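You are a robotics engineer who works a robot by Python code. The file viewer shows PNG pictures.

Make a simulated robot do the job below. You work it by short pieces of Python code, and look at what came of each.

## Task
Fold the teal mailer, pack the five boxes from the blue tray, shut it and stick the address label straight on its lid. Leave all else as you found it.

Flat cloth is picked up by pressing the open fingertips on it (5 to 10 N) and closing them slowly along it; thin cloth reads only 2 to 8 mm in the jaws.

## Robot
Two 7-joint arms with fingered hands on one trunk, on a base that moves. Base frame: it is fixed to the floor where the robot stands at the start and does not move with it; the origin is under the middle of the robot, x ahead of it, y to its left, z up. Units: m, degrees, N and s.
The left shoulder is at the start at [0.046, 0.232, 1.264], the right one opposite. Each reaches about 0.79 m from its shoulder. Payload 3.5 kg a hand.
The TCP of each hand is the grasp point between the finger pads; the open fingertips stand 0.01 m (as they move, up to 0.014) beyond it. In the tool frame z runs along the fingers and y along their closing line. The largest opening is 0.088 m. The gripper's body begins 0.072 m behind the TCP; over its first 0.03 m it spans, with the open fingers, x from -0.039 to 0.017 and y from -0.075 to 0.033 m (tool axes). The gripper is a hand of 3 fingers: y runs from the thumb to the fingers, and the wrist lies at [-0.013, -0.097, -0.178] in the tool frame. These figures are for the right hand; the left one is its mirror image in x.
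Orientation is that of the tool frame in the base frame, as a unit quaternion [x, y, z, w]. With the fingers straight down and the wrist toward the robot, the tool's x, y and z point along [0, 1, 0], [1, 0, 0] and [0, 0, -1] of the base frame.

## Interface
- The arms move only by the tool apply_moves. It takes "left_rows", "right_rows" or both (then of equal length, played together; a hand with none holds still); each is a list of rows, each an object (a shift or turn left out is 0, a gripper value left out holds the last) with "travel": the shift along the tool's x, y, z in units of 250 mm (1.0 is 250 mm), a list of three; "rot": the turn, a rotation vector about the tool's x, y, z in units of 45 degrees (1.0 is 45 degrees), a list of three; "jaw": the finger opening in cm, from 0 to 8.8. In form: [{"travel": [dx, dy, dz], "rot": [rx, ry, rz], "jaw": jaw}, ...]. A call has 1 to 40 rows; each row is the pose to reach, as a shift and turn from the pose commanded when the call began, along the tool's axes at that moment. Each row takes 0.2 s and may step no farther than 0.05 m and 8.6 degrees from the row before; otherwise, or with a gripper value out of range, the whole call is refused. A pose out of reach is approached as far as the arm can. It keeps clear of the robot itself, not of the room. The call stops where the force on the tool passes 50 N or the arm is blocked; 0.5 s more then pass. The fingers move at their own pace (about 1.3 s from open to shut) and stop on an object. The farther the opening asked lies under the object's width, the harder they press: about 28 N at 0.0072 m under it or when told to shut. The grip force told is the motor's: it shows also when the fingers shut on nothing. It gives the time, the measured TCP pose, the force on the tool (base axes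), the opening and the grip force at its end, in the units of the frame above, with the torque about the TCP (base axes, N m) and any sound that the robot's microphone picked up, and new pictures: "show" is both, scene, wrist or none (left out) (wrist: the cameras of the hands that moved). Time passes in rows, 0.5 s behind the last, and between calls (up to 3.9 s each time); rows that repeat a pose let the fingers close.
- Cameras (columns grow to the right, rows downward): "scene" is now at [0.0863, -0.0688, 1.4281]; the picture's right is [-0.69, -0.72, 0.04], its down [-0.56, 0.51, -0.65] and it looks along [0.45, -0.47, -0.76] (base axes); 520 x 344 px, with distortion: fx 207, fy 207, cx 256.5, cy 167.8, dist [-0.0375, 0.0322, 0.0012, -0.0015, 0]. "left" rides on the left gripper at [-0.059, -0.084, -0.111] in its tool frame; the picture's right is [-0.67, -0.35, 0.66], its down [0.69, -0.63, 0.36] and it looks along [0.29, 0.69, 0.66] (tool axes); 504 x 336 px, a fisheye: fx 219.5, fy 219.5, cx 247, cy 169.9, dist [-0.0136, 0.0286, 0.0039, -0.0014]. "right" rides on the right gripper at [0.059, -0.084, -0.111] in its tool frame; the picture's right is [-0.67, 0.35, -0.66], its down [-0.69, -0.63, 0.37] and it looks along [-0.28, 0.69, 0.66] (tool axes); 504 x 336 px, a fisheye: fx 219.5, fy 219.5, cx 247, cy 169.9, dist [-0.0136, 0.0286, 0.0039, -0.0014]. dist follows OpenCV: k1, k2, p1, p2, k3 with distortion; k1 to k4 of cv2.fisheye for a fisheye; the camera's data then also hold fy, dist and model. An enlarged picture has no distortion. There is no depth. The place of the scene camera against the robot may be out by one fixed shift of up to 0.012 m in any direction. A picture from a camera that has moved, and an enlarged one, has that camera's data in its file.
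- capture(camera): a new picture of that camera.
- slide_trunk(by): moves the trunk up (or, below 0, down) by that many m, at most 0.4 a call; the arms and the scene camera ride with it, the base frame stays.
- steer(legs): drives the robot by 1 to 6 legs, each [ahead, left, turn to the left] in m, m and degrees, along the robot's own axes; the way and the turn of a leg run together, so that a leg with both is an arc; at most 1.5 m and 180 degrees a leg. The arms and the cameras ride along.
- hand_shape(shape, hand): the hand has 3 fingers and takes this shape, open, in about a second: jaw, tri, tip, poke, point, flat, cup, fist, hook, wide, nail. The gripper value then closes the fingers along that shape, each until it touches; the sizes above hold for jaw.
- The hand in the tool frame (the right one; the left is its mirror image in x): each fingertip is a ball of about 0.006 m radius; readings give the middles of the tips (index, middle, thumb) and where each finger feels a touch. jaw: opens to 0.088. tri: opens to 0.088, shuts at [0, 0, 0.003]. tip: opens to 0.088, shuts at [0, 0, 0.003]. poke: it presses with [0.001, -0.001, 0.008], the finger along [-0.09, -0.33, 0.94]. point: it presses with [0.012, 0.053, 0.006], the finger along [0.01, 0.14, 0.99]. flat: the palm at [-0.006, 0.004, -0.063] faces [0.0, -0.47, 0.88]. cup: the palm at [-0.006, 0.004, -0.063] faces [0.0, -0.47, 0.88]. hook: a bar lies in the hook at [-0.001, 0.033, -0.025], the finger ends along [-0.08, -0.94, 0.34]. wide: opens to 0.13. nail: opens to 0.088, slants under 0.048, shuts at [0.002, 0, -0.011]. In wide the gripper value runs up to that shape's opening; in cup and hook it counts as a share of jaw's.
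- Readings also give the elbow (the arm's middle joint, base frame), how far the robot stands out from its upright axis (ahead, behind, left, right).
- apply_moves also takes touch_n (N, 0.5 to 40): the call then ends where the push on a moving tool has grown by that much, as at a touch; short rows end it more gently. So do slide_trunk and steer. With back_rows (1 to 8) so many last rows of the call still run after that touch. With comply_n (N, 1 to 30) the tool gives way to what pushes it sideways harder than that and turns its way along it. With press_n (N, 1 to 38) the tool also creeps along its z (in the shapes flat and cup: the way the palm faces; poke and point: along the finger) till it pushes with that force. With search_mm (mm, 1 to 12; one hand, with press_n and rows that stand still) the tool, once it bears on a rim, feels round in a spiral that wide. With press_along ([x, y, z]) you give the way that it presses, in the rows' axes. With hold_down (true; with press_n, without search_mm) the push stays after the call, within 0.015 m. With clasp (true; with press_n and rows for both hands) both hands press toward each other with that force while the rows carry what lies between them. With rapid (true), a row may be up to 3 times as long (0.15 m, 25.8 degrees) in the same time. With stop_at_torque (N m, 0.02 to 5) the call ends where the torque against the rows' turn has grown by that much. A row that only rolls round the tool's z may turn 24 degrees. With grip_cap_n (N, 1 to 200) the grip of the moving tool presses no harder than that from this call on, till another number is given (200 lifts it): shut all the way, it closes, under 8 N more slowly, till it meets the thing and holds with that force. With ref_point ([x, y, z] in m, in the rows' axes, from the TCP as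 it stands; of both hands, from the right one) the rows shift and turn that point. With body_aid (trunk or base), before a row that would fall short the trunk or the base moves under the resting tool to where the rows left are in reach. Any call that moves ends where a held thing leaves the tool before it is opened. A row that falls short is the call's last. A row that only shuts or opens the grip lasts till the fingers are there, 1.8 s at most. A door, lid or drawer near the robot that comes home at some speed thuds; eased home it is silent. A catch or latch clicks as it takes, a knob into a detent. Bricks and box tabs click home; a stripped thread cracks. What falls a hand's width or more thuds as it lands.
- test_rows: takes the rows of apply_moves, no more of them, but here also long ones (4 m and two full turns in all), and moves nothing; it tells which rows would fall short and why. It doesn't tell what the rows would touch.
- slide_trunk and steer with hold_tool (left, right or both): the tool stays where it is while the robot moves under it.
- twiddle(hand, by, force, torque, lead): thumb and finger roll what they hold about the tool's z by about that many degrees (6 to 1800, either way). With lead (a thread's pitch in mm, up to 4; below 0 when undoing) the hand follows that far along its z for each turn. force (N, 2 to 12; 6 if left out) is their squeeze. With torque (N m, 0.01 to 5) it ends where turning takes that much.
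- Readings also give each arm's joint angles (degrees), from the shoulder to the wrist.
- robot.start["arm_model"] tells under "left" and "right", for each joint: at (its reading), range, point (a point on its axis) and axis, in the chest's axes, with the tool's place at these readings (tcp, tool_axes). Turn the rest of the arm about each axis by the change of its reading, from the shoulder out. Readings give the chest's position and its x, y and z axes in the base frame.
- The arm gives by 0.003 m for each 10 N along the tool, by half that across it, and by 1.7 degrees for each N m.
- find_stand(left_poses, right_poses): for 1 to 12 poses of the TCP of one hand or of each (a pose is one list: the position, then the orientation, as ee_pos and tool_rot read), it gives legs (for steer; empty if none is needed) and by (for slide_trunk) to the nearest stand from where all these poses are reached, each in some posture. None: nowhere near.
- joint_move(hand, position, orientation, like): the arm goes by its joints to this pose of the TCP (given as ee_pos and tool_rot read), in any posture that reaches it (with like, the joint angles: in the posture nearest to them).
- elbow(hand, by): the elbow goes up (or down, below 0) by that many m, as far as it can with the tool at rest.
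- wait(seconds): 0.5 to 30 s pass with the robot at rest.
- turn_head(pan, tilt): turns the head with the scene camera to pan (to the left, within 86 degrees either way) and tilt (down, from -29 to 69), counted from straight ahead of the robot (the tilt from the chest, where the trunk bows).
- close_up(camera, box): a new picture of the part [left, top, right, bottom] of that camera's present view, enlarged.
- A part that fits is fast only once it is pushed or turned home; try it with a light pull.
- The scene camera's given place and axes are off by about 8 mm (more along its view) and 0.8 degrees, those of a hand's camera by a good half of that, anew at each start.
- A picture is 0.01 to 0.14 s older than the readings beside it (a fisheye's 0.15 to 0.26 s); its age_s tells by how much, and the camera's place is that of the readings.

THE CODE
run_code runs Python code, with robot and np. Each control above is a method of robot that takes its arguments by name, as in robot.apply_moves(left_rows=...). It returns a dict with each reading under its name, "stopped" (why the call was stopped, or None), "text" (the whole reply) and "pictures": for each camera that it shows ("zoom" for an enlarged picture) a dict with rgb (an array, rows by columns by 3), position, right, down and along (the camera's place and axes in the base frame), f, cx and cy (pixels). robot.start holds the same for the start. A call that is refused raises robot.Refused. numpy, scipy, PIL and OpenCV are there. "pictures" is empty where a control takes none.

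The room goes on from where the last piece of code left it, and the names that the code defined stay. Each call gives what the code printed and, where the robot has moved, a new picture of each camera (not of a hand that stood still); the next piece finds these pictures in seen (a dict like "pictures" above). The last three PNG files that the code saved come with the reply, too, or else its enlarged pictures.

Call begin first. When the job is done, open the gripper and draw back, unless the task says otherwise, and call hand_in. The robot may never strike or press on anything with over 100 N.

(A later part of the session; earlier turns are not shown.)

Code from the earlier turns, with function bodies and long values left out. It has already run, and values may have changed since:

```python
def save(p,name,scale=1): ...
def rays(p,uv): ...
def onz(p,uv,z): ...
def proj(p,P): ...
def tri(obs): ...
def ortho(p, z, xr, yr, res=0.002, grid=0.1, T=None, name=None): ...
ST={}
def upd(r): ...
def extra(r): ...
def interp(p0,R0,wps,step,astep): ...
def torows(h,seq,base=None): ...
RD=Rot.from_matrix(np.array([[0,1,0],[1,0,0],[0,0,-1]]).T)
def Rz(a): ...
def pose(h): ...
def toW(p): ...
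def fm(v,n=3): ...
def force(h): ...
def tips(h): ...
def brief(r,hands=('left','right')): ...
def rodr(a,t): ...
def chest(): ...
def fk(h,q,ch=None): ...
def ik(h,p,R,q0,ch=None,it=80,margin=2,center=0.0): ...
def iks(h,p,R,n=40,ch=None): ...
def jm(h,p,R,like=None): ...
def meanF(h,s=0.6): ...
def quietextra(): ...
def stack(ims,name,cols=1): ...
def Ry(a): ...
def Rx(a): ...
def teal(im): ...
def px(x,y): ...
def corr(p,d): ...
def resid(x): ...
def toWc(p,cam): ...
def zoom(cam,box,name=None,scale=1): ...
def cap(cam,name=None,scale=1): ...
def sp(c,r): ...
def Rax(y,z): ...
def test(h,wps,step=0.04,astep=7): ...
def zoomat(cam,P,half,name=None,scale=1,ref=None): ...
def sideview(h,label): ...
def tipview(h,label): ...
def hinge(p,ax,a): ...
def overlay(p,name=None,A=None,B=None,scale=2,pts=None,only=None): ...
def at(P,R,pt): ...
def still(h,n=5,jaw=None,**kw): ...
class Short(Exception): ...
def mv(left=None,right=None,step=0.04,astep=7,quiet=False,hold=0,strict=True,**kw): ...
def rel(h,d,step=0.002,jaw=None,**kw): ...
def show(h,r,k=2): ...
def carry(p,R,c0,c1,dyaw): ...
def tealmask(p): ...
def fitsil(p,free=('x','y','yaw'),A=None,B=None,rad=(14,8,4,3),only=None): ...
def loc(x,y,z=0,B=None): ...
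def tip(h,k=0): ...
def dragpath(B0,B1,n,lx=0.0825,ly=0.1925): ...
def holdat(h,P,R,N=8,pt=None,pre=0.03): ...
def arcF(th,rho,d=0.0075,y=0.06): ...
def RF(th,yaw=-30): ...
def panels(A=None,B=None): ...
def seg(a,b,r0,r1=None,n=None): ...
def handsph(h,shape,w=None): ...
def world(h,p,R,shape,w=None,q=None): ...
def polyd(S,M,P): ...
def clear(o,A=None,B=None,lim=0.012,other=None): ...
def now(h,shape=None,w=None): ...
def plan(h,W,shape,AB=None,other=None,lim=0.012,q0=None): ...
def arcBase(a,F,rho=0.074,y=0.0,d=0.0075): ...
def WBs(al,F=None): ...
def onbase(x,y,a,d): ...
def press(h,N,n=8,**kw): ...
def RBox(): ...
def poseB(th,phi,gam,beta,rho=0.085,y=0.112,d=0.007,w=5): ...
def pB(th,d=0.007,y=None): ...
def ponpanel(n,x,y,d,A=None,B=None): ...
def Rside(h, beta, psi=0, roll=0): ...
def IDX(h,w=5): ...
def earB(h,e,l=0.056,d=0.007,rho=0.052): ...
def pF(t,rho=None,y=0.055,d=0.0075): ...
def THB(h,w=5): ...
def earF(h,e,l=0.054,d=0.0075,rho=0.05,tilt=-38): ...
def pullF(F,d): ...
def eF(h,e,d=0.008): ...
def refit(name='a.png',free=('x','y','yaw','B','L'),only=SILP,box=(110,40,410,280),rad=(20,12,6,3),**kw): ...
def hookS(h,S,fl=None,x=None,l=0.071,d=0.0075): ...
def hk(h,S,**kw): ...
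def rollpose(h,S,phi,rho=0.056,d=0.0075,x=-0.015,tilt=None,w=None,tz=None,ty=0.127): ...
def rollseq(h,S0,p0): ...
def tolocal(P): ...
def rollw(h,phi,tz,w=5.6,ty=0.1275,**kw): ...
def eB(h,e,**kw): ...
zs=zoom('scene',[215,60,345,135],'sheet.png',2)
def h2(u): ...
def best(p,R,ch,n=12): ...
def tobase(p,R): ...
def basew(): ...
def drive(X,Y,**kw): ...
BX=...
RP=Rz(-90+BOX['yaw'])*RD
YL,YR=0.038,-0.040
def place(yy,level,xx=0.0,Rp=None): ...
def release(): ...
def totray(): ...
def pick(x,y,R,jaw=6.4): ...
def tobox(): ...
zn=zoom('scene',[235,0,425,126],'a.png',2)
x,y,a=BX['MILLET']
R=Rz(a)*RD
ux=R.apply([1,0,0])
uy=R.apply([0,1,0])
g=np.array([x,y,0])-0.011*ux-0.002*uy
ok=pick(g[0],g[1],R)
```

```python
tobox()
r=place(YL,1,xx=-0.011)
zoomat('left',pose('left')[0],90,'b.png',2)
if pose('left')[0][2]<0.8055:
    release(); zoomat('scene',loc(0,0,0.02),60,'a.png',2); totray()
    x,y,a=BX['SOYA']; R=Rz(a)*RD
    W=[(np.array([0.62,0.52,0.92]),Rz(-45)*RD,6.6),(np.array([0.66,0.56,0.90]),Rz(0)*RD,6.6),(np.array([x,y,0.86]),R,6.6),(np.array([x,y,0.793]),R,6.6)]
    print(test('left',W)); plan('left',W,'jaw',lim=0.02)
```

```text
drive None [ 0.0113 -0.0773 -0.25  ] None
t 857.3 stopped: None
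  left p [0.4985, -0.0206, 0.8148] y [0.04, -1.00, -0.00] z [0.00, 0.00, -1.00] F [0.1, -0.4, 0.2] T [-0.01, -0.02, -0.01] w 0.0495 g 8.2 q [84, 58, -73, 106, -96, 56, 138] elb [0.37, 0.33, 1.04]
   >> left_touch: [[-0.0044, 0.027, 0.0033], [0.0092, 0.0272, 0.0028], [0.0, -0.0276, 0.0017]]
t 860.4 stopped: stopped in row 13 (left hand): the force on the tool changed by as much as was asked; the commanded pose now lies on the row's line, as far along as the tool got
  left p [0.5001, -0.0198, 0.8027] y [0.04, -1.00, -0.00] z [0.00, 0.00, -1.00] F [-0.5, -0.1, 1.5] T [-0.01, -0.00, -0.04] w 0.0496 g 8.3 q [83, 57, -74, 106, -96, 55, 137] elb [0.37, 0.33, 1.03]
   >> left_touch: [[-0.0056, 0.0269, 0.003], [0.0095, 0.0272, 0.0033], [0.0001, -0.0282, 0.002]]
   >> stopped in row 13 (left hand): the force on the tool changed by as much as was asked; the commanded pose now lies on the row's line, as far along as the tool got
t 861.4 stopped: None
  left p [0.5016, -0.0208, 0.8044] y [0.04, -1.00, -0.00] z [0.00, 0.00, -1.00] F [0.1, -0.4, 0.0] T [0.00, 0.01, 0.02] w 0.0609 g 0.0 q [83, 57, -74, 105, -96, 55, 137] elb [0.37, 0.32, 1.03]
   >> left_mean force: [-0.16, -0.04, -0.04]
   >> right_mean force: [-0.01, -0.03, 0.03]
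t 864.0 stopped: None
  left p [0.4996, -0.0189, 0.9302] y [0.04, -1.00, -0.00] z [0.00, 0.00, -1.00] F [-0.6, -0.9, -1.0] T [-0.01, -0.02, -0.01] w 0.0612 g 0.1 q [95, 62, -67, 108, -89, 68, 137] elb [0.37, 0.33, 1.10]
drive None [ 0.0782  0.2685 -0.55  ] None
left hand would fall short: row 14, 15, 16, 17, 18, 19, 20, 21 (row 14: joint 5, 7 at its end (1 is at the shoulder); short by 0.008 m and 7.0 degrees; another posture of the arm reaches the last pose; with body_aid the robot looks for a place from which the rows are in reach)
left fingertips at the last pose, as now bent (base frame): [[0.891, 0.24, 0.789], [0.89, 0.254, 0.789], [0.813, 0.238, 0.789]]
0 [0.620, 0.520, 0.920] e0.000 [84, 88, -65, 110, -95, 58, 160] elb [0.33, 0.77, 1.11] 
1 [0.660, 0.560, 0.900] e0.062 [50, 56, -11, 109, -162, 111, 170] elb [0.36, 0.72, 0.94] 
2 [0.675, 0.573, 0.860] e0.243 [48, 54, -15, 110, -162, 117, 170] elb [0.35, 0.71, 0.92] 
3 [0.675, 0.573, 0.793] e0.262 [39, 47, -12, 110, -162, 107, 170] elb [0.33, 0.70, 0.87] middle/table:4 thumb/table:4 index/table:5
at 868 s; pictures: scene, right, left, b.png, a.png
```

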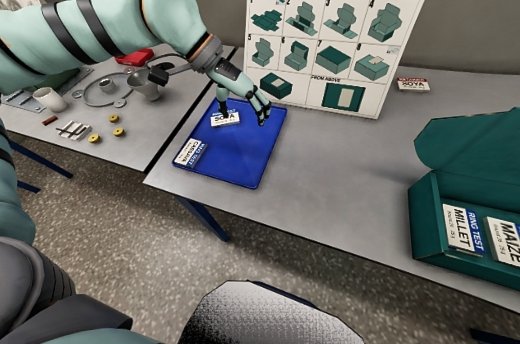

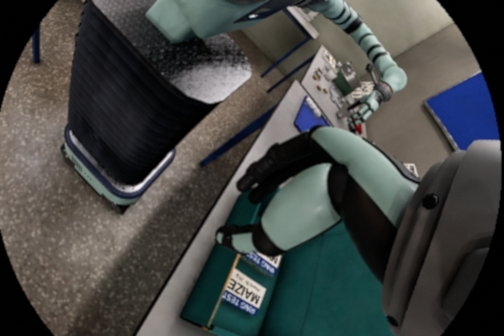

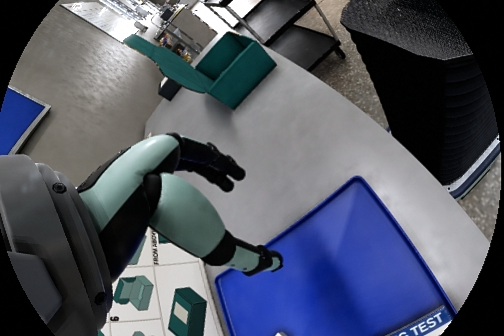

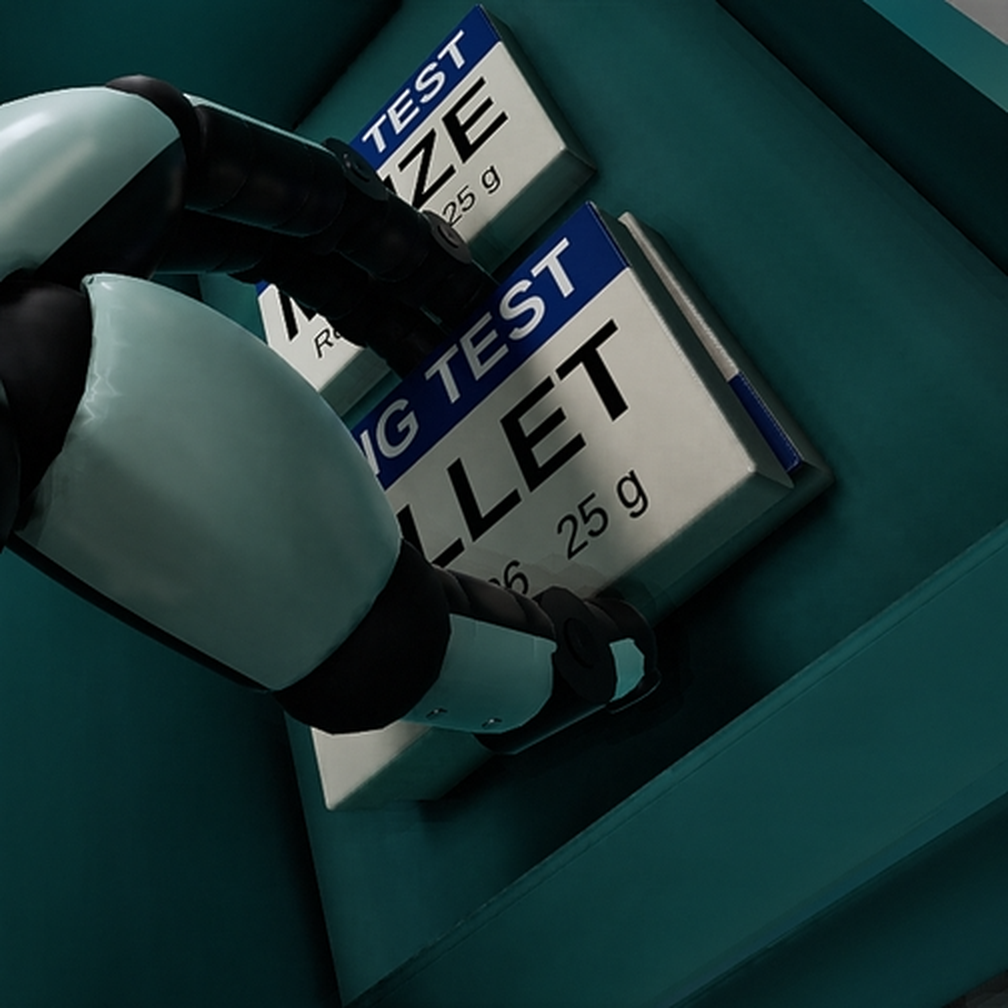

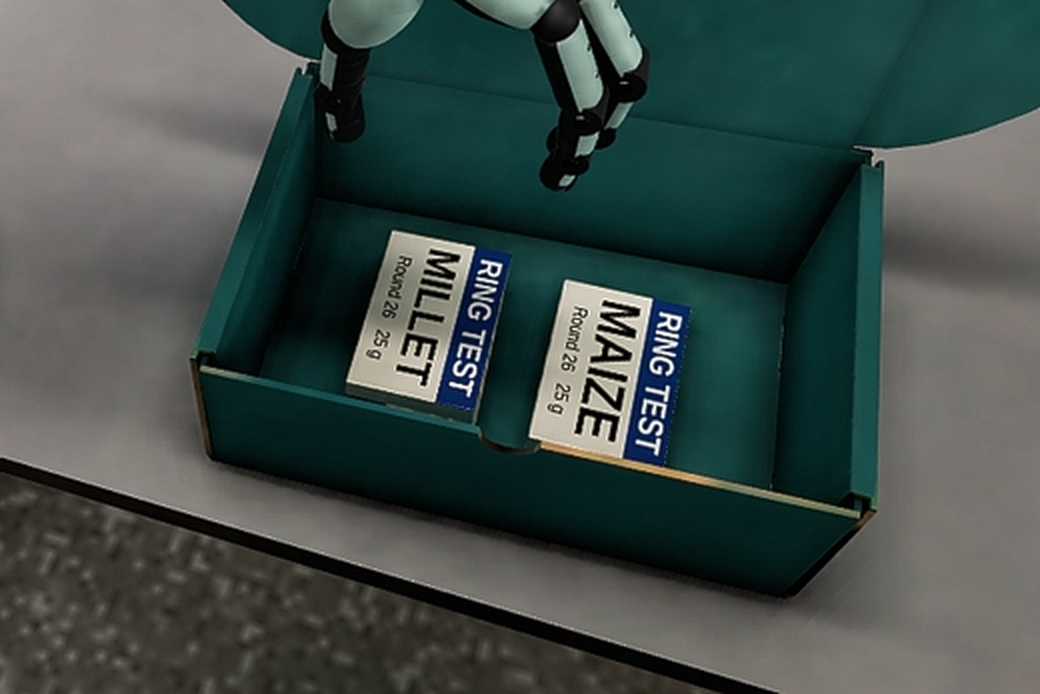

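```python
x,y,a=BX['CASSAVA']; R=Rz(a)*RD
W=[(np.array([x,y,0.90]),R,2.6),(np.array([x,y,0.812]),R,2.6)]
t=test('left',W); print(t)
r=mv(left=W,step=0.03,hold=2)
r=mv(left=[(np.array([x,y,0.799]),R,2.6)],step=0.0012,touch_n=3,strict=False)
p,_=pose('left')
r=mv(left=[(p+np.array([0.015,-0.035,0]),R,2.6)],step=0.002,press_n=3,strict=False)
zoomat('scene',np.array([x,y-0.02,0.79]),35,'b.png',2);
```

```text
every row is in reach
left fingertips at the last pose, as now bent (base frame): [[0.71, 0.305, 0.808], [0.722, 0.298, 0.808], [0.75, 0.372, 0.808]]
t 871.0 stopped: None
  left p [0.5259, 0.6097, 0.8113] y [-0.04, -1.00, 0.00] z [-0.00, -0.00, -1.00] F [0.4, -0.1, -0.1] T [0.01, 0.05, 0.04] w 0.0266 g 0.2 q [63, 94, -65, 101, -66, 72, 73] elb [0.28, 0.79, 1.09]
   >> left_mean force: [-0.02, -0.02, -0.22]
   >> right_mean force: [-0.19, -0.12, 0.14]
t 873.3 stopped: stopped in row 9 (left hand): the force on the tool changed by as much as was asked; the commanded pose now lies on the row's line, as far along as the tool got
  left p [0.5264, 0.6108, 0.8055] y [-0.04, -1.00, 0.00] z [-0.00, -0.00, -1.00] F [-0.1, 0.3, 1.4] T [-0.00, -0.02, -0.01] w 0.0268 g 0.1 q [62, 93, -66, 100, -66, 72, 73] elb [0.28, 0.78, 1.09]
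   >> left_touch: [[-0.0076, 0.0199, 0.0106], -, [-0.0034, -0.0232, 0.0096]]
   >> stopped in row 9 (left hand): the force on the tool changed by as much as was asked; the commanded pose now lies on the row's line, as far along as the tool got
t 877.6 stopped: None
  left p [0.5411, 0.5761, 0.8045] y [-0.04, -1.00, -0.00] z [0.00, 0.00, -1.00] F [0.7, 1.8, 1.4] T [0.06, 0.04, 0.00] w 0.0269 g 0.1 q [65, 89, -65, 101, -70, 70, 81] elb [0.30, 0.78, 1.07]
   >> left_touch: [-, -, [-0.0034, -0.0216, 0.0101]]
at 878 s; pictures: scene, left, b.png
```

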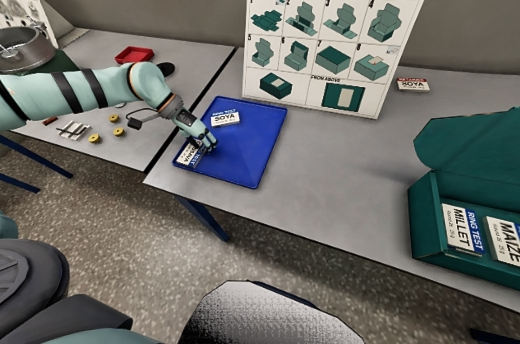

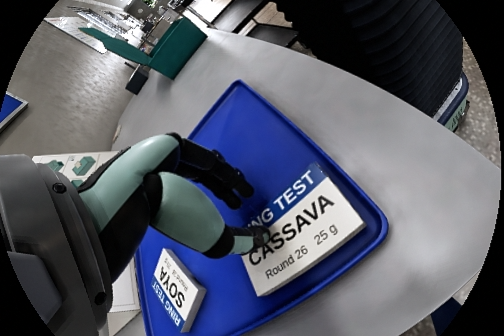

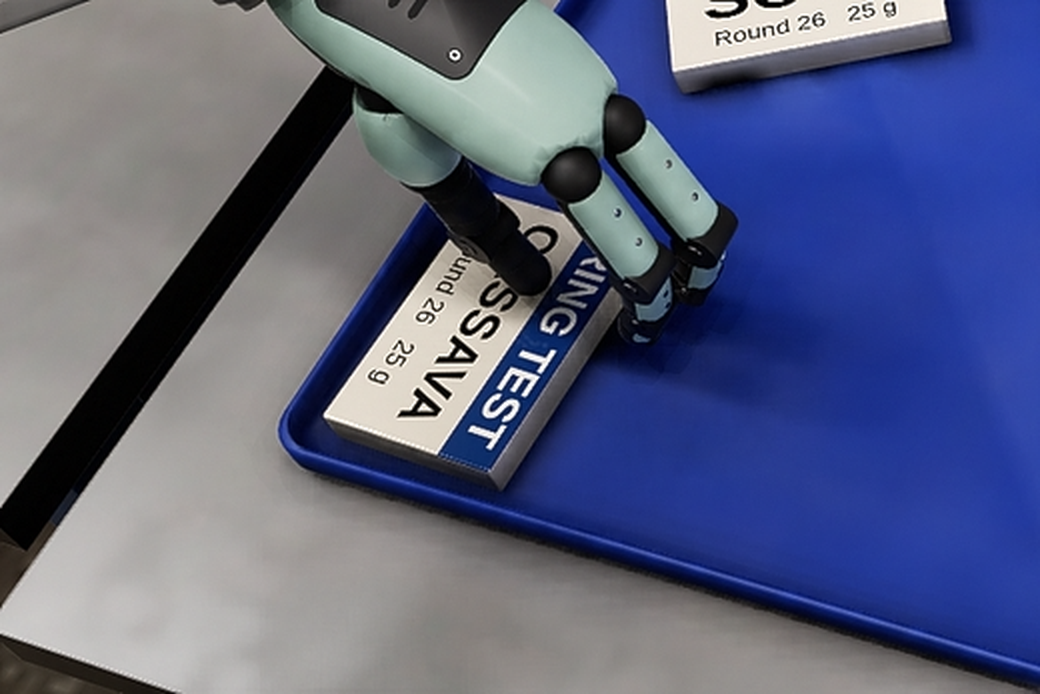

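```python
r=rel('left',[0,0,0.02],step=0.007)
r=mv(left=[(np.array([0.56,0.545,0.87]),R,6.4)],hold=3)
zl=zoomat('left',np.array([0.53,0.61,0.79]),80,'a.png',2)
o=ortho(zl,0.794,(0.46,0.60),(0.55,0.68),res=0.00015,grid=0.01,name='b.png')
```

```text
t 878.6 stopped: None
  left p [0.5426, 0.5771, 0.8237] y [-0.04, -1.00, -0.01] z [0.01, 0.01, -1.00] F [0.7, -0.1, -0.3] T [0.01, 0.04, -0.01] w 0.0269 g 0.0 q [66, 90, -64, 102, -70, 72, 81] elb [0.30, 0.78, 1.09]
t 879.7 stopped: None
  left p [0.5589, 0.5420, 0.8703] y [-0.05, -1.00, -0.00] z [-0.01, 0.00, -1.00] F [0.3, -0.4, 0.2] T [0.00, -0.01, -0.01] w 0.0629 g 0.0 q [74, 87, -63, 102, -73, 78, 88] elb [0.32, 0.77, 1.09]
   >> left_mean force: [-0.28, 0.29, 0.02]
   >> right_mean force: [-0.28, -0.1, -0.06]
at 880 s; pictures: scene, left, a.png, b.png
```

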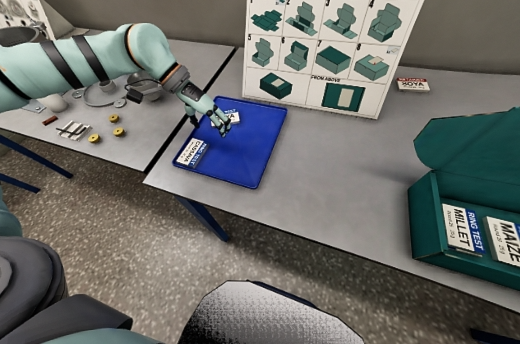

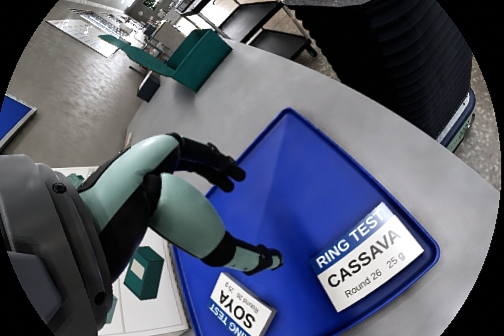

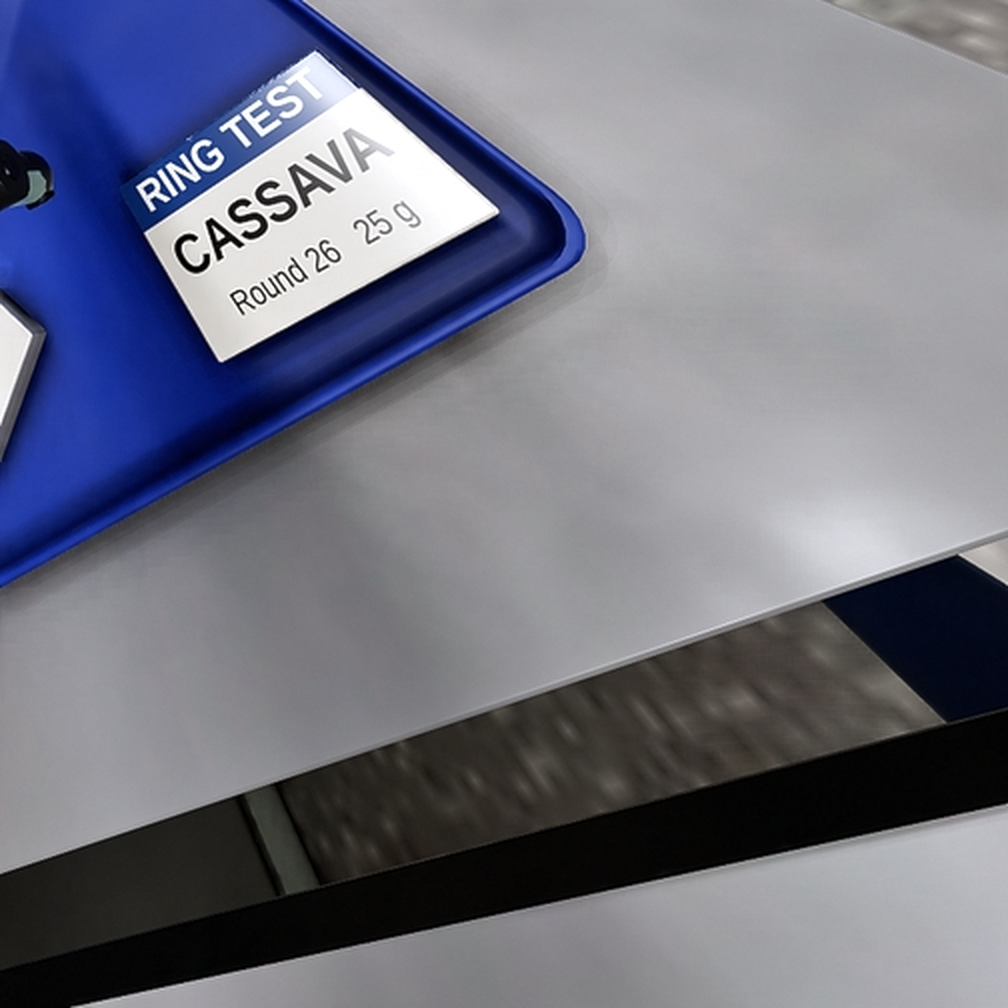

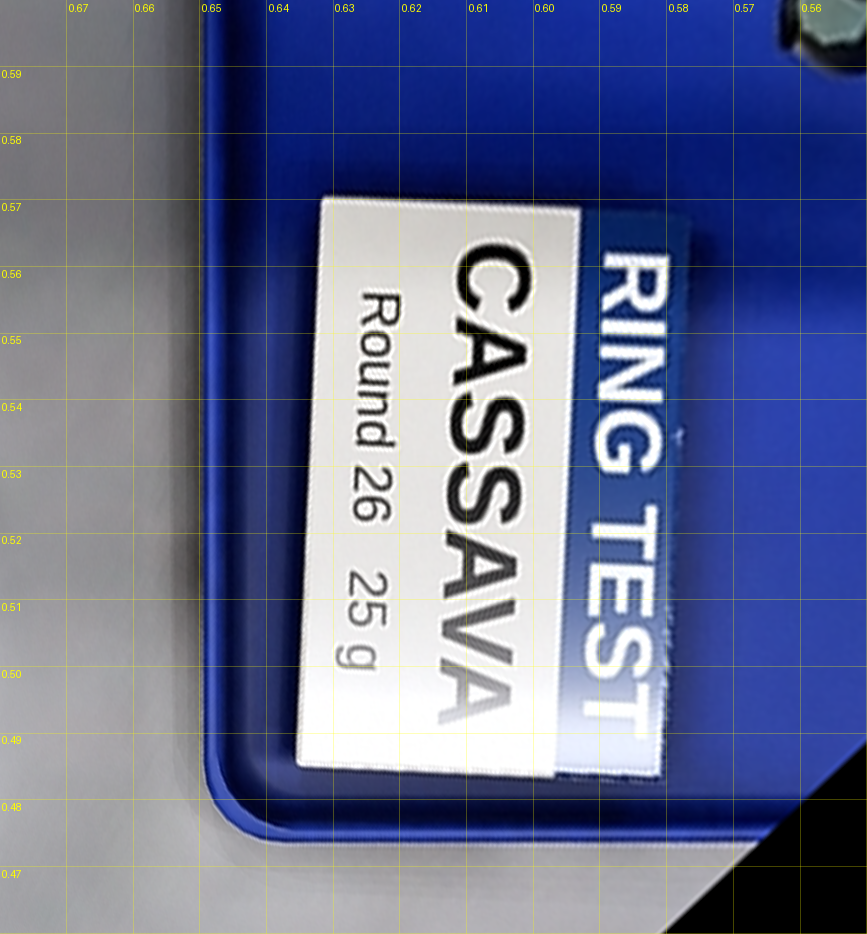

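```python
R=Rz(-92.5)*RD
gx=0.5275
r=mv(left=[(np.array([gx-0.002,0.5985,0.85]),R,7.0),(np.array([gx-0.002,0.5985,0.810]),R,7.0)],step=0.02,hold=3); print(tips('left'))
e=0.6397-tips('left')[2][1]; p,_=pose('left'); print(e)
yy=0.5985+e
r=mv(left=[(np.array([gx-0.002,yy,0.807]),R,7.0)],hold=1,quiet=True)
r=mv(left=[(np.array([gx-0.002,yy,0.7965]),R,7.0)],step=0.001,touch_n=3,strict=False); print(tips('left'))
zl=zoomat('left',np.array([0.53,0.62,0.79]),80,'a.png',2)
```

```text
t 881.6 stopped: None
  left p [0.5256, 0.6016, 0.8088] y [-0.04, -1.00, -0.00] z [0.01, 0.00, -1.00] F [0.8, 0.2, 0.1] T [0.02, -0.02, 0.00] w 0.0687 g 0.1 q [62, 94, -64, 102, -67, 70, 76] elb [0.29, 0.79, 1.09]
   >> left_mean force: [0.2, 0.08, -0.18]
   >> right_mean force: [-0.28, -0.06, 0.07]
[[0.5186 0.5606 0.8057]
 [0.5334 0.5598 0.806 ]
 [0.5278 0.6441 0.8065]]
-0.004357862482408548
t 884.8 stopped: stopped in row 10 (left hand): the force on the tool changed by as much as was asked; the commanded pose now lies on the row's line, as far along as the tool got
  left p [0.5240, 0.5921, 0.8008] y [-0.04, -1.00, 0.00] z [-0.00, -0.00, -1.00] F [-0.5, -0.2, 0.3] T [-0.00, -0.02, -0.04] w 0.0715 g 0.1 q [62, 92, -64, 102, -67, 69, 77] elb [0.29, 0.78, 1.08]
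   >> stopped in row 10 (left hand): the force on the tool changed by as much as was asked; the commanded pose now lies on the row's line, as far along as the tool got
[[0.517  0.5511 0.7979]
 [0.5318 0.5503 0.7981]
 [0.5258 0.6329 0.7977]]
at 885 s; pictures: scene, left, a.png
```

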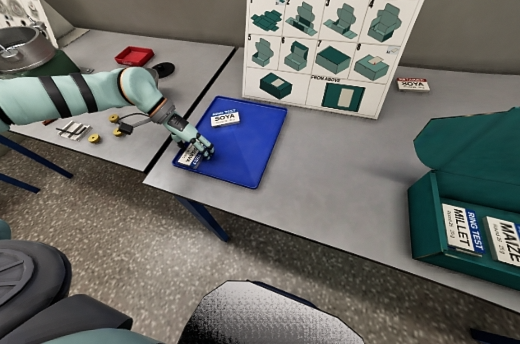

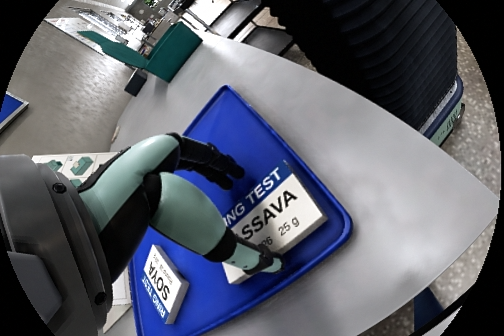

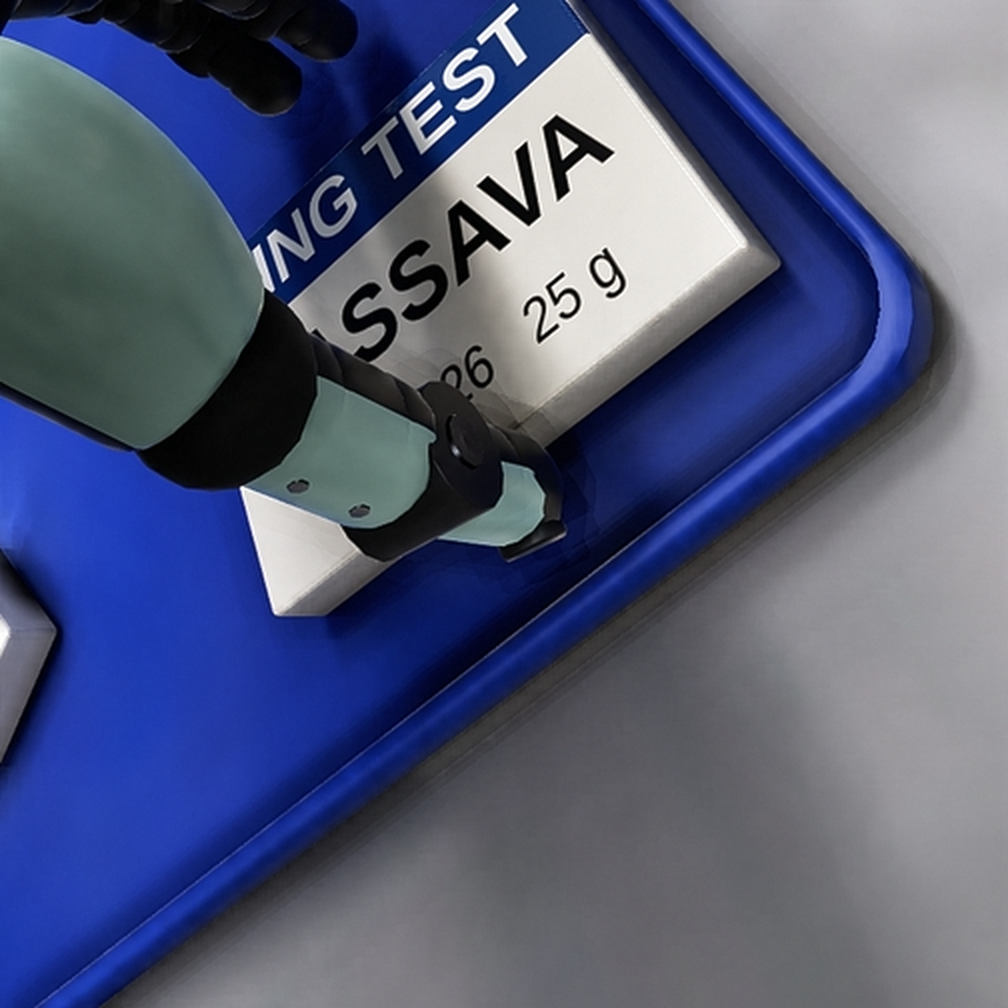

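```python
for u in [(745,245),(275,613)]: print(onz(zl,h2(u),0.794).round(4))
for u in [(700,490),(500,645)]: print('rim',onz(zl,h2(u),0.794).round(4))
print(pose('left')[0])
```

```text
[[0.4862 0.6295 0.794 ]]
[[0.5702 0.6261 0.794 ]]
rim [[0.5071 0.6471 0.794 ]]
rim [[0.5386 0.647  0.794 ]]
[0.524  0.5921 0.8008]
at 885 s; pictures: none, as the robot has not moved
```

```python
r=rel('left',[0,0.002,0.006],step=0.003)
ok=pick(0.5265,0.5995,R); print(ok)
zoomat('left',pose('left')[0],80,'a.png',2);
```

```text
t 885.7 stopped: None
  left p [0.5248, 0.5932, 0.8066] y [-0.04, -1.00, 0.00] z [-0.00, -0.00, -1.00] F [-0.8, -0.0, -0.2] T [0.00, 0.00, -0.01] w 0.0719 g 0.1 q [62, 93, -64, 102, -67, 70, 77] elb [0.29, 0.78, 1.08]
t 889.8 stopped: stopped in row 12 (left hand): the force on the tool changed by as much as was asked; the commanded pose now lies on the row's line, as far along as the tool got
  left p [0.5258, 0.5991, 0.7936] y [-0.04, -1.00, 0.00] z [0.00, -0.00, -1.00] F [-0.8, -0.5, 1.7] T [-0.05, -0.02, -0.01] w 0.0651 g 0.0 q [60, 92, -64, 101, -67, 69, 75] elb [0.29, 0.79, 1.08]
   >> left_touch: [-, [0.0063, 0.0373, 0.0102], -]
   >> stopped in row 12 (left hand): the force on the tool changed by as much as was asked; the commanded pose now lies on the row's line, as far along as the tool got
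t 891.7 stopped: None
  left p [0.5268, 0.6000, 0.7936] y [-0.04, -1.00, 0.00] z [0.00, -0.00, -1.00] F [0.5, -0.3, 2.0] T [-0.06, 0.01, 0.02] w 0.0509 g 8.4 q [60, 92, -64, 101, -67, 69, 75] elb [0.29, 0.78, 1.08]
   >> left_mean force: [-0.01, -0.31, 1.87]
   >> left_touch: [[-0.0058, 0.0296, 0.0059], [0.0081, 0.028, 0.0029], [0.0001, -0.0268, 0.0031]]
   >> right_mean force: [0.1, 0.06, -0.01]
t 893.0 stopped: None
  left p [0.5273, 0.6007, 0.8239] y [-0.04, -1.00, 0.00] z [0.00, -0.00, -1.00] F [-1.0, 0.1, 0.1] T [0.00, 0.00, 0.00] w 0.0506 g 7.9 q [63, 94, -63, 102, -67, 73, 76] elb [0.28, 0.78, 1.09]
   >> left_touch: [[-0.0054, 0.0269, 0.0037], [0.0094, 0.0271, 0.0032], [-0.0005, -0.0269, 0.0029]]
True
at 893 s; pictures: scene, left, a.png
```

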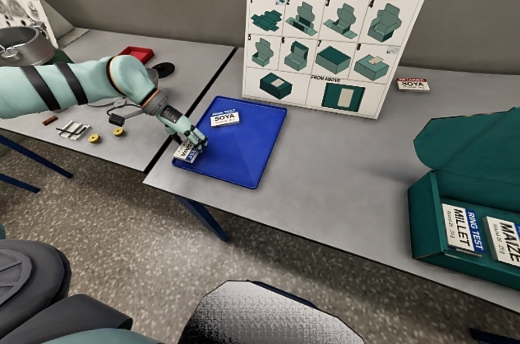

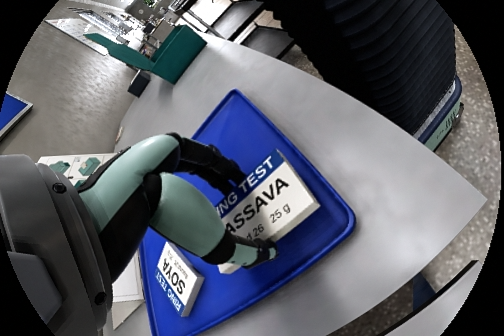

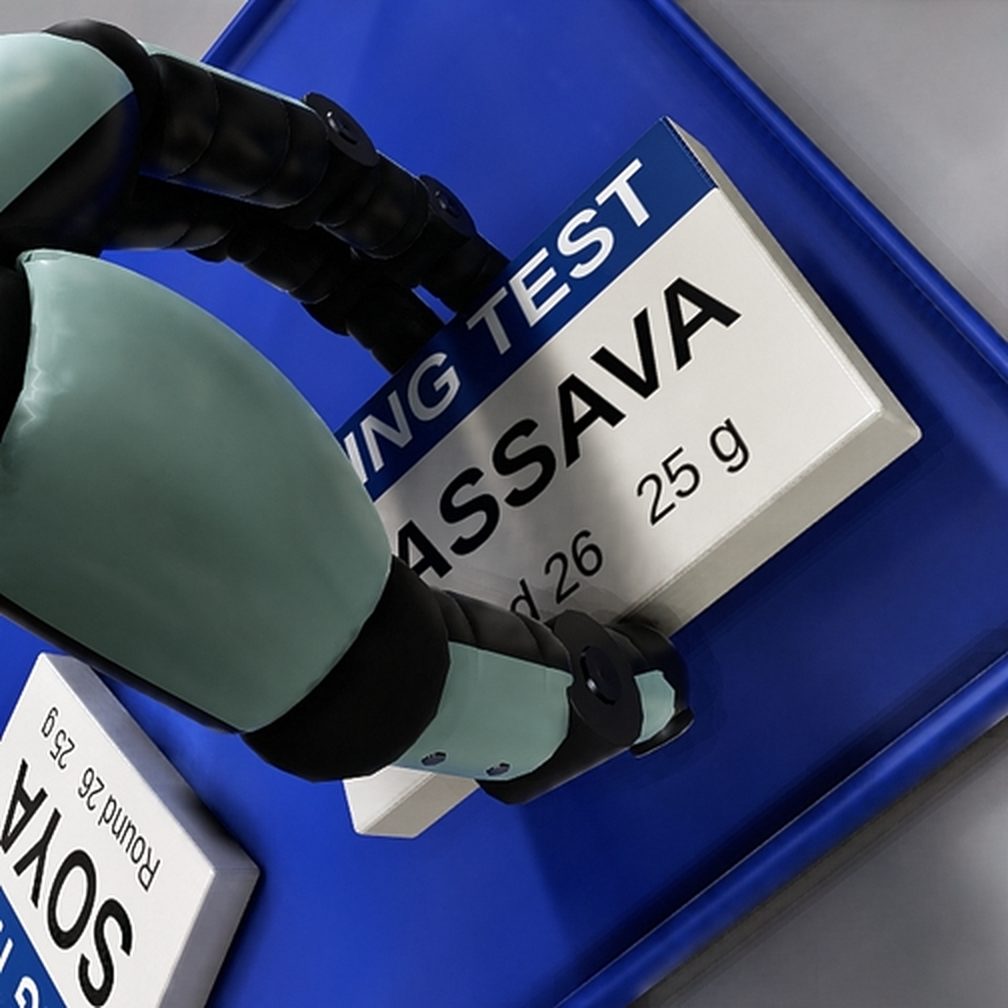

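```python
tobox()
r=place(YR,1,xx=0.0)
if pose('left')[0][2]<0.8055:
    release(); zoomat('scene',loc(0,0,0.02),60,'a.png',2); totray()
    x,y,a=BX['SOYA']; R=Rz(a)*RD
    q0=np.array(ST['left_joint angles']); print(q0,pose('left')[0])
    for pT,RT in [(np.array([0.55,0.48,1.02]),Rz(-30)*RD),(np.array([0.58,0.50,1.0]),Rz(0)*RD)]:
        q1,e=ik('left',pT,RT,np.array([70,70,-55,110,70,-85,60.])); print(q1.round(),e)
        print([fk('left',q0+(q1-q0)*t)[0].round(2).tolist() for t in np.linspace(0,1,9)])
```

```text
drive None [ 0.0104 -0.0763 -0.25  ] None
t 902.3 stopped: None
  left p [0.5143, -0.0978, 0.8116] y [0.04, -1.00, 0.01] z [0.00, -0.01, -1.00] F [-0.6, 0.4, -1.0] T [0.00, -0.01, -0.01] w 0.0501 g 8.2 q [85, 42, -71, 95, -104, 60, 142] elb [0.40, 0.26, 1.01]
   >> left_touch: [[-0.0048, 0.027, 0.0028], [0.0086, 0.0277, 0.0026], [0.0002, -0.027, 0.0036]]
t 904.5 stopped: stopped in row 8 (left hand): the force on the tool changed by as much as was asked; the commanded pose now lies on the row's line, as far along as the tool got
  left p [0.5142, -0.0975, 0.8030] y [0.04, -1.00, 0.00] z [0.00, -0.00, -1.00] F [-0.1, 0.3, 1.0] T [-0.03, 0.01, 0.00] w 0.05 g 8.4 q [84, 41, -71, 94, -104, 60, 142] elb [0.40, 0.26, 1.01]
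   >> left_touch: [[-0.0049, 0.0275, 0.0029], [0.0092, 0.0279, 0.0025], [-0.0001, -0.0273, 0.0035]]
   >> stopped in row 8 (left hand): the force on the tool changed by as much as was asked; the commanded pose now lies on the row's line, as far along as the tool got
t 906.3 stopped: None
  left p [0.5147, -0.0974, 0.8048] y [0.04, -1.00, 0.00] z [0.00, -0.00, -1.00] F [-0.5, 0.1, -0.1] T [0.00, 0.01, -0.02] w 0.0609 g 0.0 q [85, 42, -71, 95, -104, 60, 142] elb [0.40, 0.26, 1.01]
   >> left_mean force: [0.07, 0.07, -0.18]
   >> right_mean force: [-0.07, 0.17, -0.09]
t 908.8 stopped: None
  left p [0.5155, -0.0992, 0.9314] y [0.04, -1.00, 0.00] z [0.00, -0.00, -1.00] F [0.3, -0.1, -0.7] T [0.05, 0.00, -0.01] w 0.0609 g 0.1 q [96, 46, -65, 96, -98, 72, 142] elb [0.40, 0.26, 1.08]
drive None [ 0.0757  0.2615 -0.05  ] None
[ 82.2  78.8 -55.6 110.8 -82.8  76.5 119.3] [0.5513 0.4363 0.9409]
[ 82.  90. -40. 125. 117. -84.  55.] 0.00019347919680002873
[[0.55, 0.44, 0.94], [0.55, 0.38, 1.0], [0.57, 0.35, 1.08], [0.6, 0.35, 1.14], [0.63, 0.37, 1.17], [0.66, 0.4, 1.15], [0.65, 0.43, 1.11], [0.62, 0.46, 1.06], [0.55, 0.48, 1.02]]
[  85.   84.  -46.  126.  106. -101.   95.] 6.174095428059613e-06
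[[0.55, 0.44, 0.94], [0.56, 0.37, 1.0], [0.57, 0.34, 1.07], [0.61, 0.34, 1.13], [0.65, 0.36, 1.16], [0.67, 0.4, 1.14], [0.67, 0.44, 1.09], [0.64, 0.47, 1.04], [0.58, 0.5, 1.0]]
at 913 s; pictures: scene, left, a.png
```

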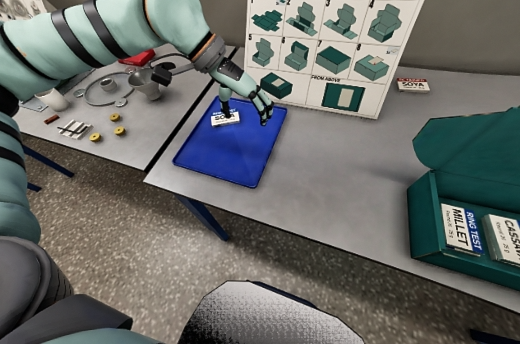

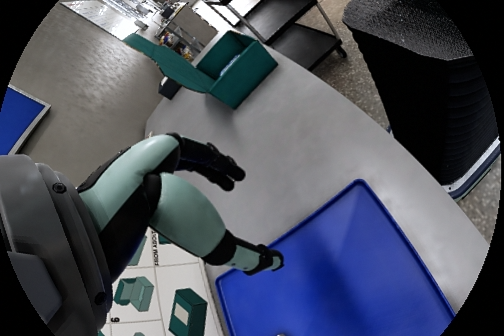

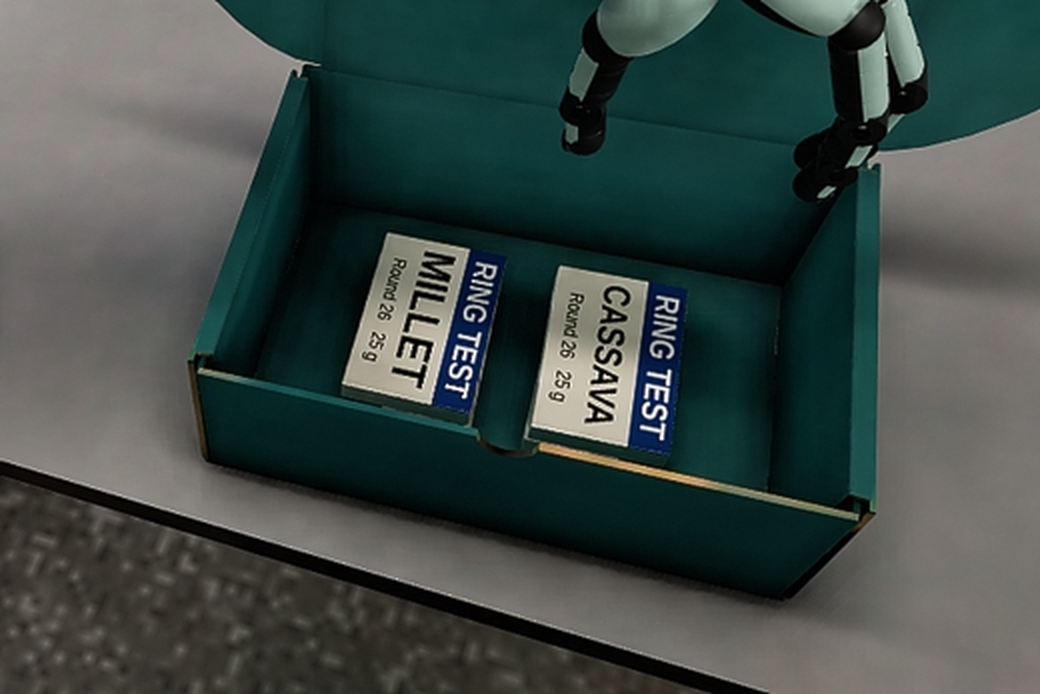

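```python
r=jm('left',np.array([0.55,0.48,1.02]),Rz(-30)*RD,[82,90,-40,125,117,-84,55])
x,y,a=BX['SOYA']; R=Rz(a)*RD
W=[(np.array([0.64,0.55,0.93]),Rz(15)*RD,6.6),(np.array([x,y,0.87]),R,6.6),(np.array([x,y,0.812]),R,6.6)]
t=test('left',W); print(t)
if 'every row' in t:
    r=mv(left=W,step=0.03,hold=2)
    zl=zoomat('left',np.array([x,y,0.79]),80,'a.png',2)
    o=ortho(zl,0.794,(0.61,0.74),(0.51,0.64),res=0.00015,grid=0.01,name='b.png')
```

```text
t 917.0 stopped: None
  left p [0.5510, 0.4809, 1.0205] y [0.87, -0.50, -0.00] z [-0.00, 0.00, -1.00] F [0.1, 0.2, 0.5] T [-0.02, -0.02, -0.01] w 0.0659 g 0.1 q [82, 91, -42, 125, 117, -83, 55] elb [0.30, 0.77, 1.13]
every row is in reach
left fingertips at the last pose, as now bent (base frame): [[0.889, 0.239, 0.809], [0.889, 0.254, 0.808], [0.812, 0.238, 0.808]]
t 920.1 stopped: None
  left p [0.6740, 0.5723, 0.8098] y [0.87, 0.49, 0.00] z [0.00, 0.00, -1.00] F [-0.5, -0.0, -0.7] T [-0.02, -0.01, 0.01] w 0.0659 g 0.1 q [71, 71, -62, 104, 73, -91, 112] elb [0.37, 0.73, 1.03]
   >> left_mean force: [0.29, -0.08, 0.04]
   >> right_mean force: [0.22, -0.1, 0.51]
at 920 s; pictures: scene, left, a.png, b.png
```

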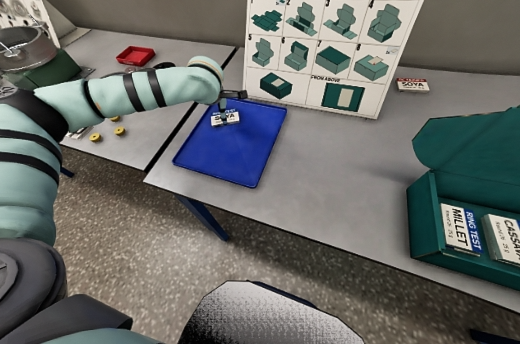

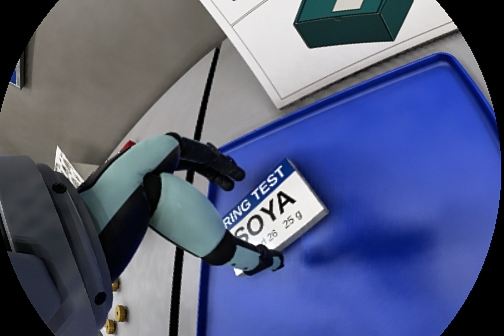

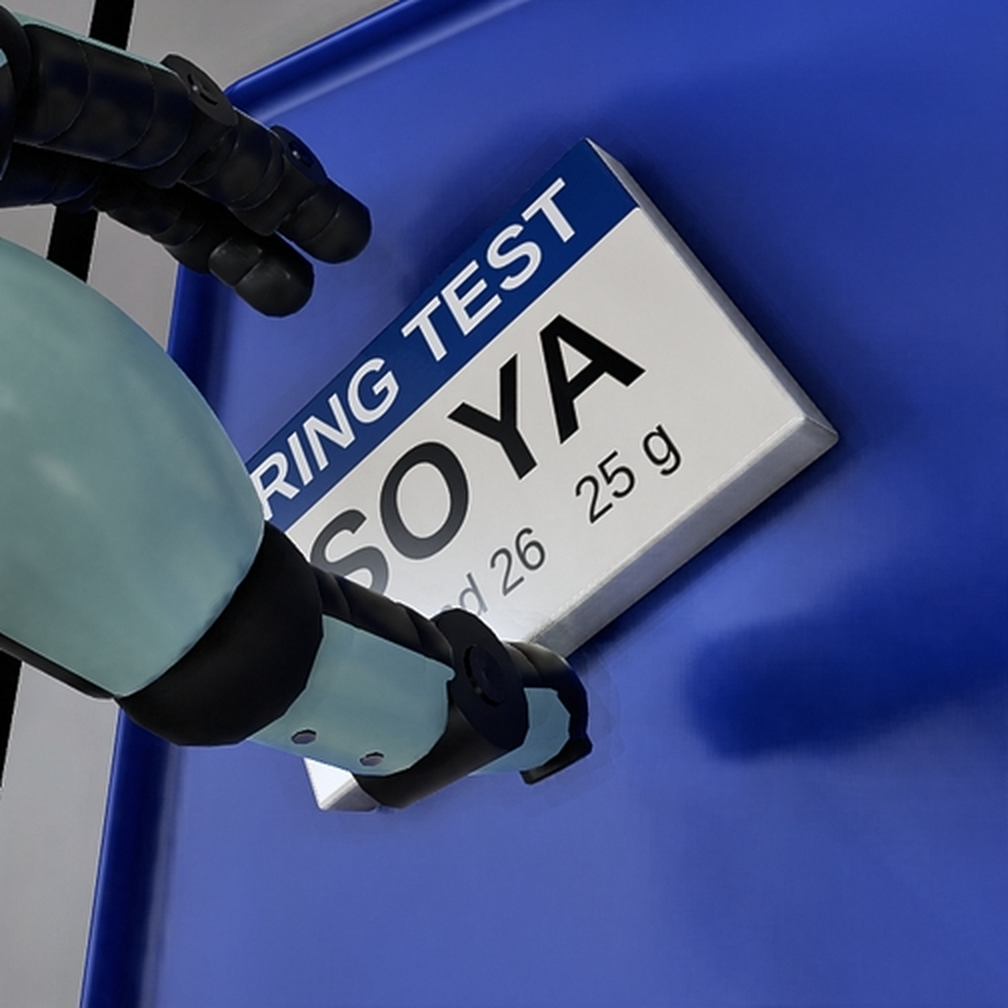

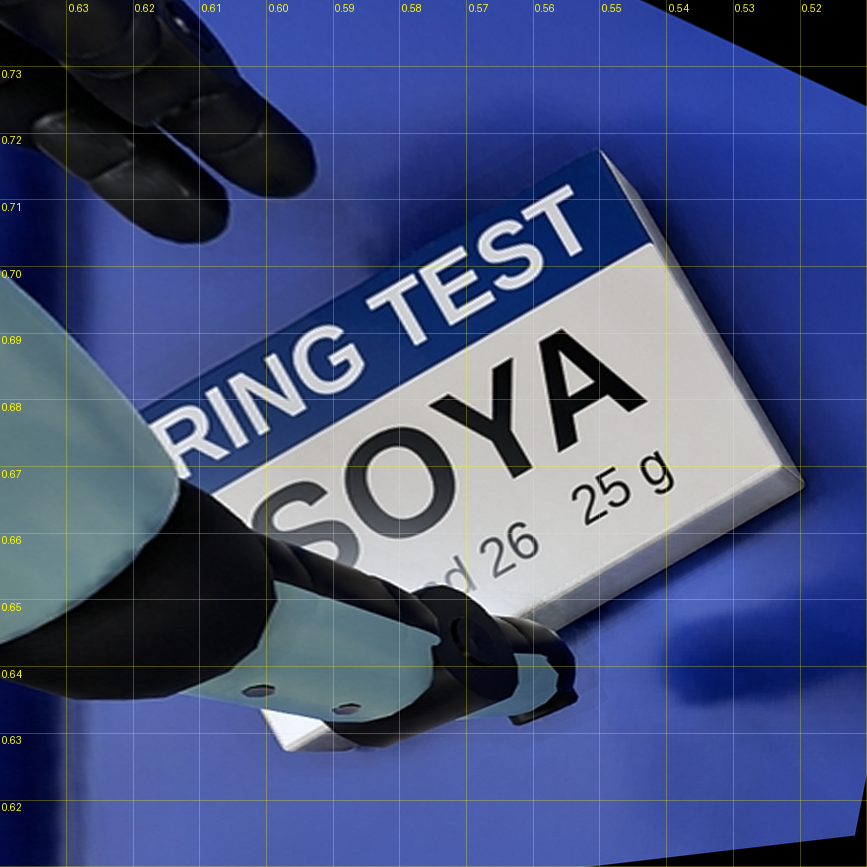

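```python
R=Rz(29.9)*RD
ok=pick(0.6724,0.5735,R); print(ok)
if ok:
    p,_=pose('left')
    W=[(np.array([p[0],p[1],0.89]),R),(np.array([0.62,0.50,0.93]),Rz(-20)*RD),(np.array([0.56,0.42,0.93]),RP)]
    t=test('left',W); print(t)
    if 'every row' in t:
        mv(left=W,step=0.03,astep=6)
        r=drive(0.01,-0.07)
        W=[(loc(0,YR,0.148),RP,5.5),(loc(0,YR,0.03),RP,5.5)]
        print(test('left',W)); plan('left',W,'jaw',lim=0.02)
```

```text
t 924.1 stopped: stopped in row 14 (left hand): the force on the tool changed by as much as was asked; the commanded pose now lies on the row's line, as far along as the tool got
  left p [0.6731, 0.5723, 0.7934] y [0.87, 0.50, 0.00] z [0.00, 0.00, -1.00] F [0.1, 0.4, 1.6] T [0.03, -0.01, -0.02] w 0.0639 g 0.1 q [69, 69, -62, 103, 70, -90, 113] elb [0.37, 0.73, 1.02]
   >> left_touch: [-, [0.007, 0.0385, 0.0099], -]
   >> stopped in row 14 (left hand): the force on the tool changed by as much as was asked; the commanded pose now lies on the row's line, as far along as the tool got
t 926.2 stopped: None
  left p [0.6730, 0.5726, 0.7935] y [0.87, 0.50, 0.00] z [0.00, 0.00, -1.00] F [0.3, 0.7, 2.0] T [0.08, -0.04, -0.01] w 0.0504 g 7.7 q [69, 70, -62, 103, 70, -90, 113] elb [0.37, 0.73, 1.02]
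   >> left_mean force: [0.25, 0.1, 1.58]
   >> left_touch: [[-0.0047, 0.0265, 0.0024], [0.0078, 0.0288, 0.0062], [-0.0002, -0.0283, 0.0034]]
   >> right_mean force: [0.01, -0.04, 0.09]
t 927.5 stopped: None
  left p [0.6727, 0.5722, 0.8229] y [0.87, 0.50, -0.00] z [-0.00, -0.00, -1.00] F [0.6, 0.1, -1.0] T [0.02, 0.02, 0.02] w 0.0499 g 7.9 q [72, 71, -61, 104, 75, -94, 113] elb [0.37, 0.73, 1.04]
   >> left_touch: [[-0.0049, 0.0266, 0.0029], [0.0091, 0.0266, 0.0034], [-0.0017, -0.0288, 0.0029]]
True
every row is in reach
left fingertips at the last pose, as now bent (base frame): [[0.667, 0.125, 0.927], [0.68, 0.119, 0.927], [0.695, 0.181, 0.927]]
t 932.8 stopped: None
  left p [0.5589, 0.4195, 0.9308] y [0.04, -1.00, -0.00] z [-0.00, 0.00, -1.00] F [0.1, 0.4, 0.0] T [0.02, 0.02, -0.03] w 0.0499 g 7.7 q [72, 70, -41, 109, 135, -86, -10] elb [0.38, 0.73, 1.05]
   >> left_touch: [[-0.0047, 0.0261, 0.0029], [0.01, 0.0272, 0.0027], [0.0, -0.0278, 0.0032]]
drive None [ 0.0075 -0.0699  0.35  ] None
every row is in reach
left fingertips at the last pose, as now bent (base frame): [[0.41, -0.332, 0.808], [0.423, -0.338, 0.808], [0.438, -0.276, 0.808]]
0 [0.514, -0.099, 0.928] e0.000 [89, 39, -54, 94, 117, -83, 7] elb [0.41, 0.25, 1.03] 
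1 [0.514, -0.099, 0.810] e0.000 [76, 34, -57, 92, 103, -75, -1] elb [0.39, 0.25, 0.96] middle/IR:14 thumb/base:19 middle/BR:19 middle/base:19
at 935 s; pictures: scene, right, left
```

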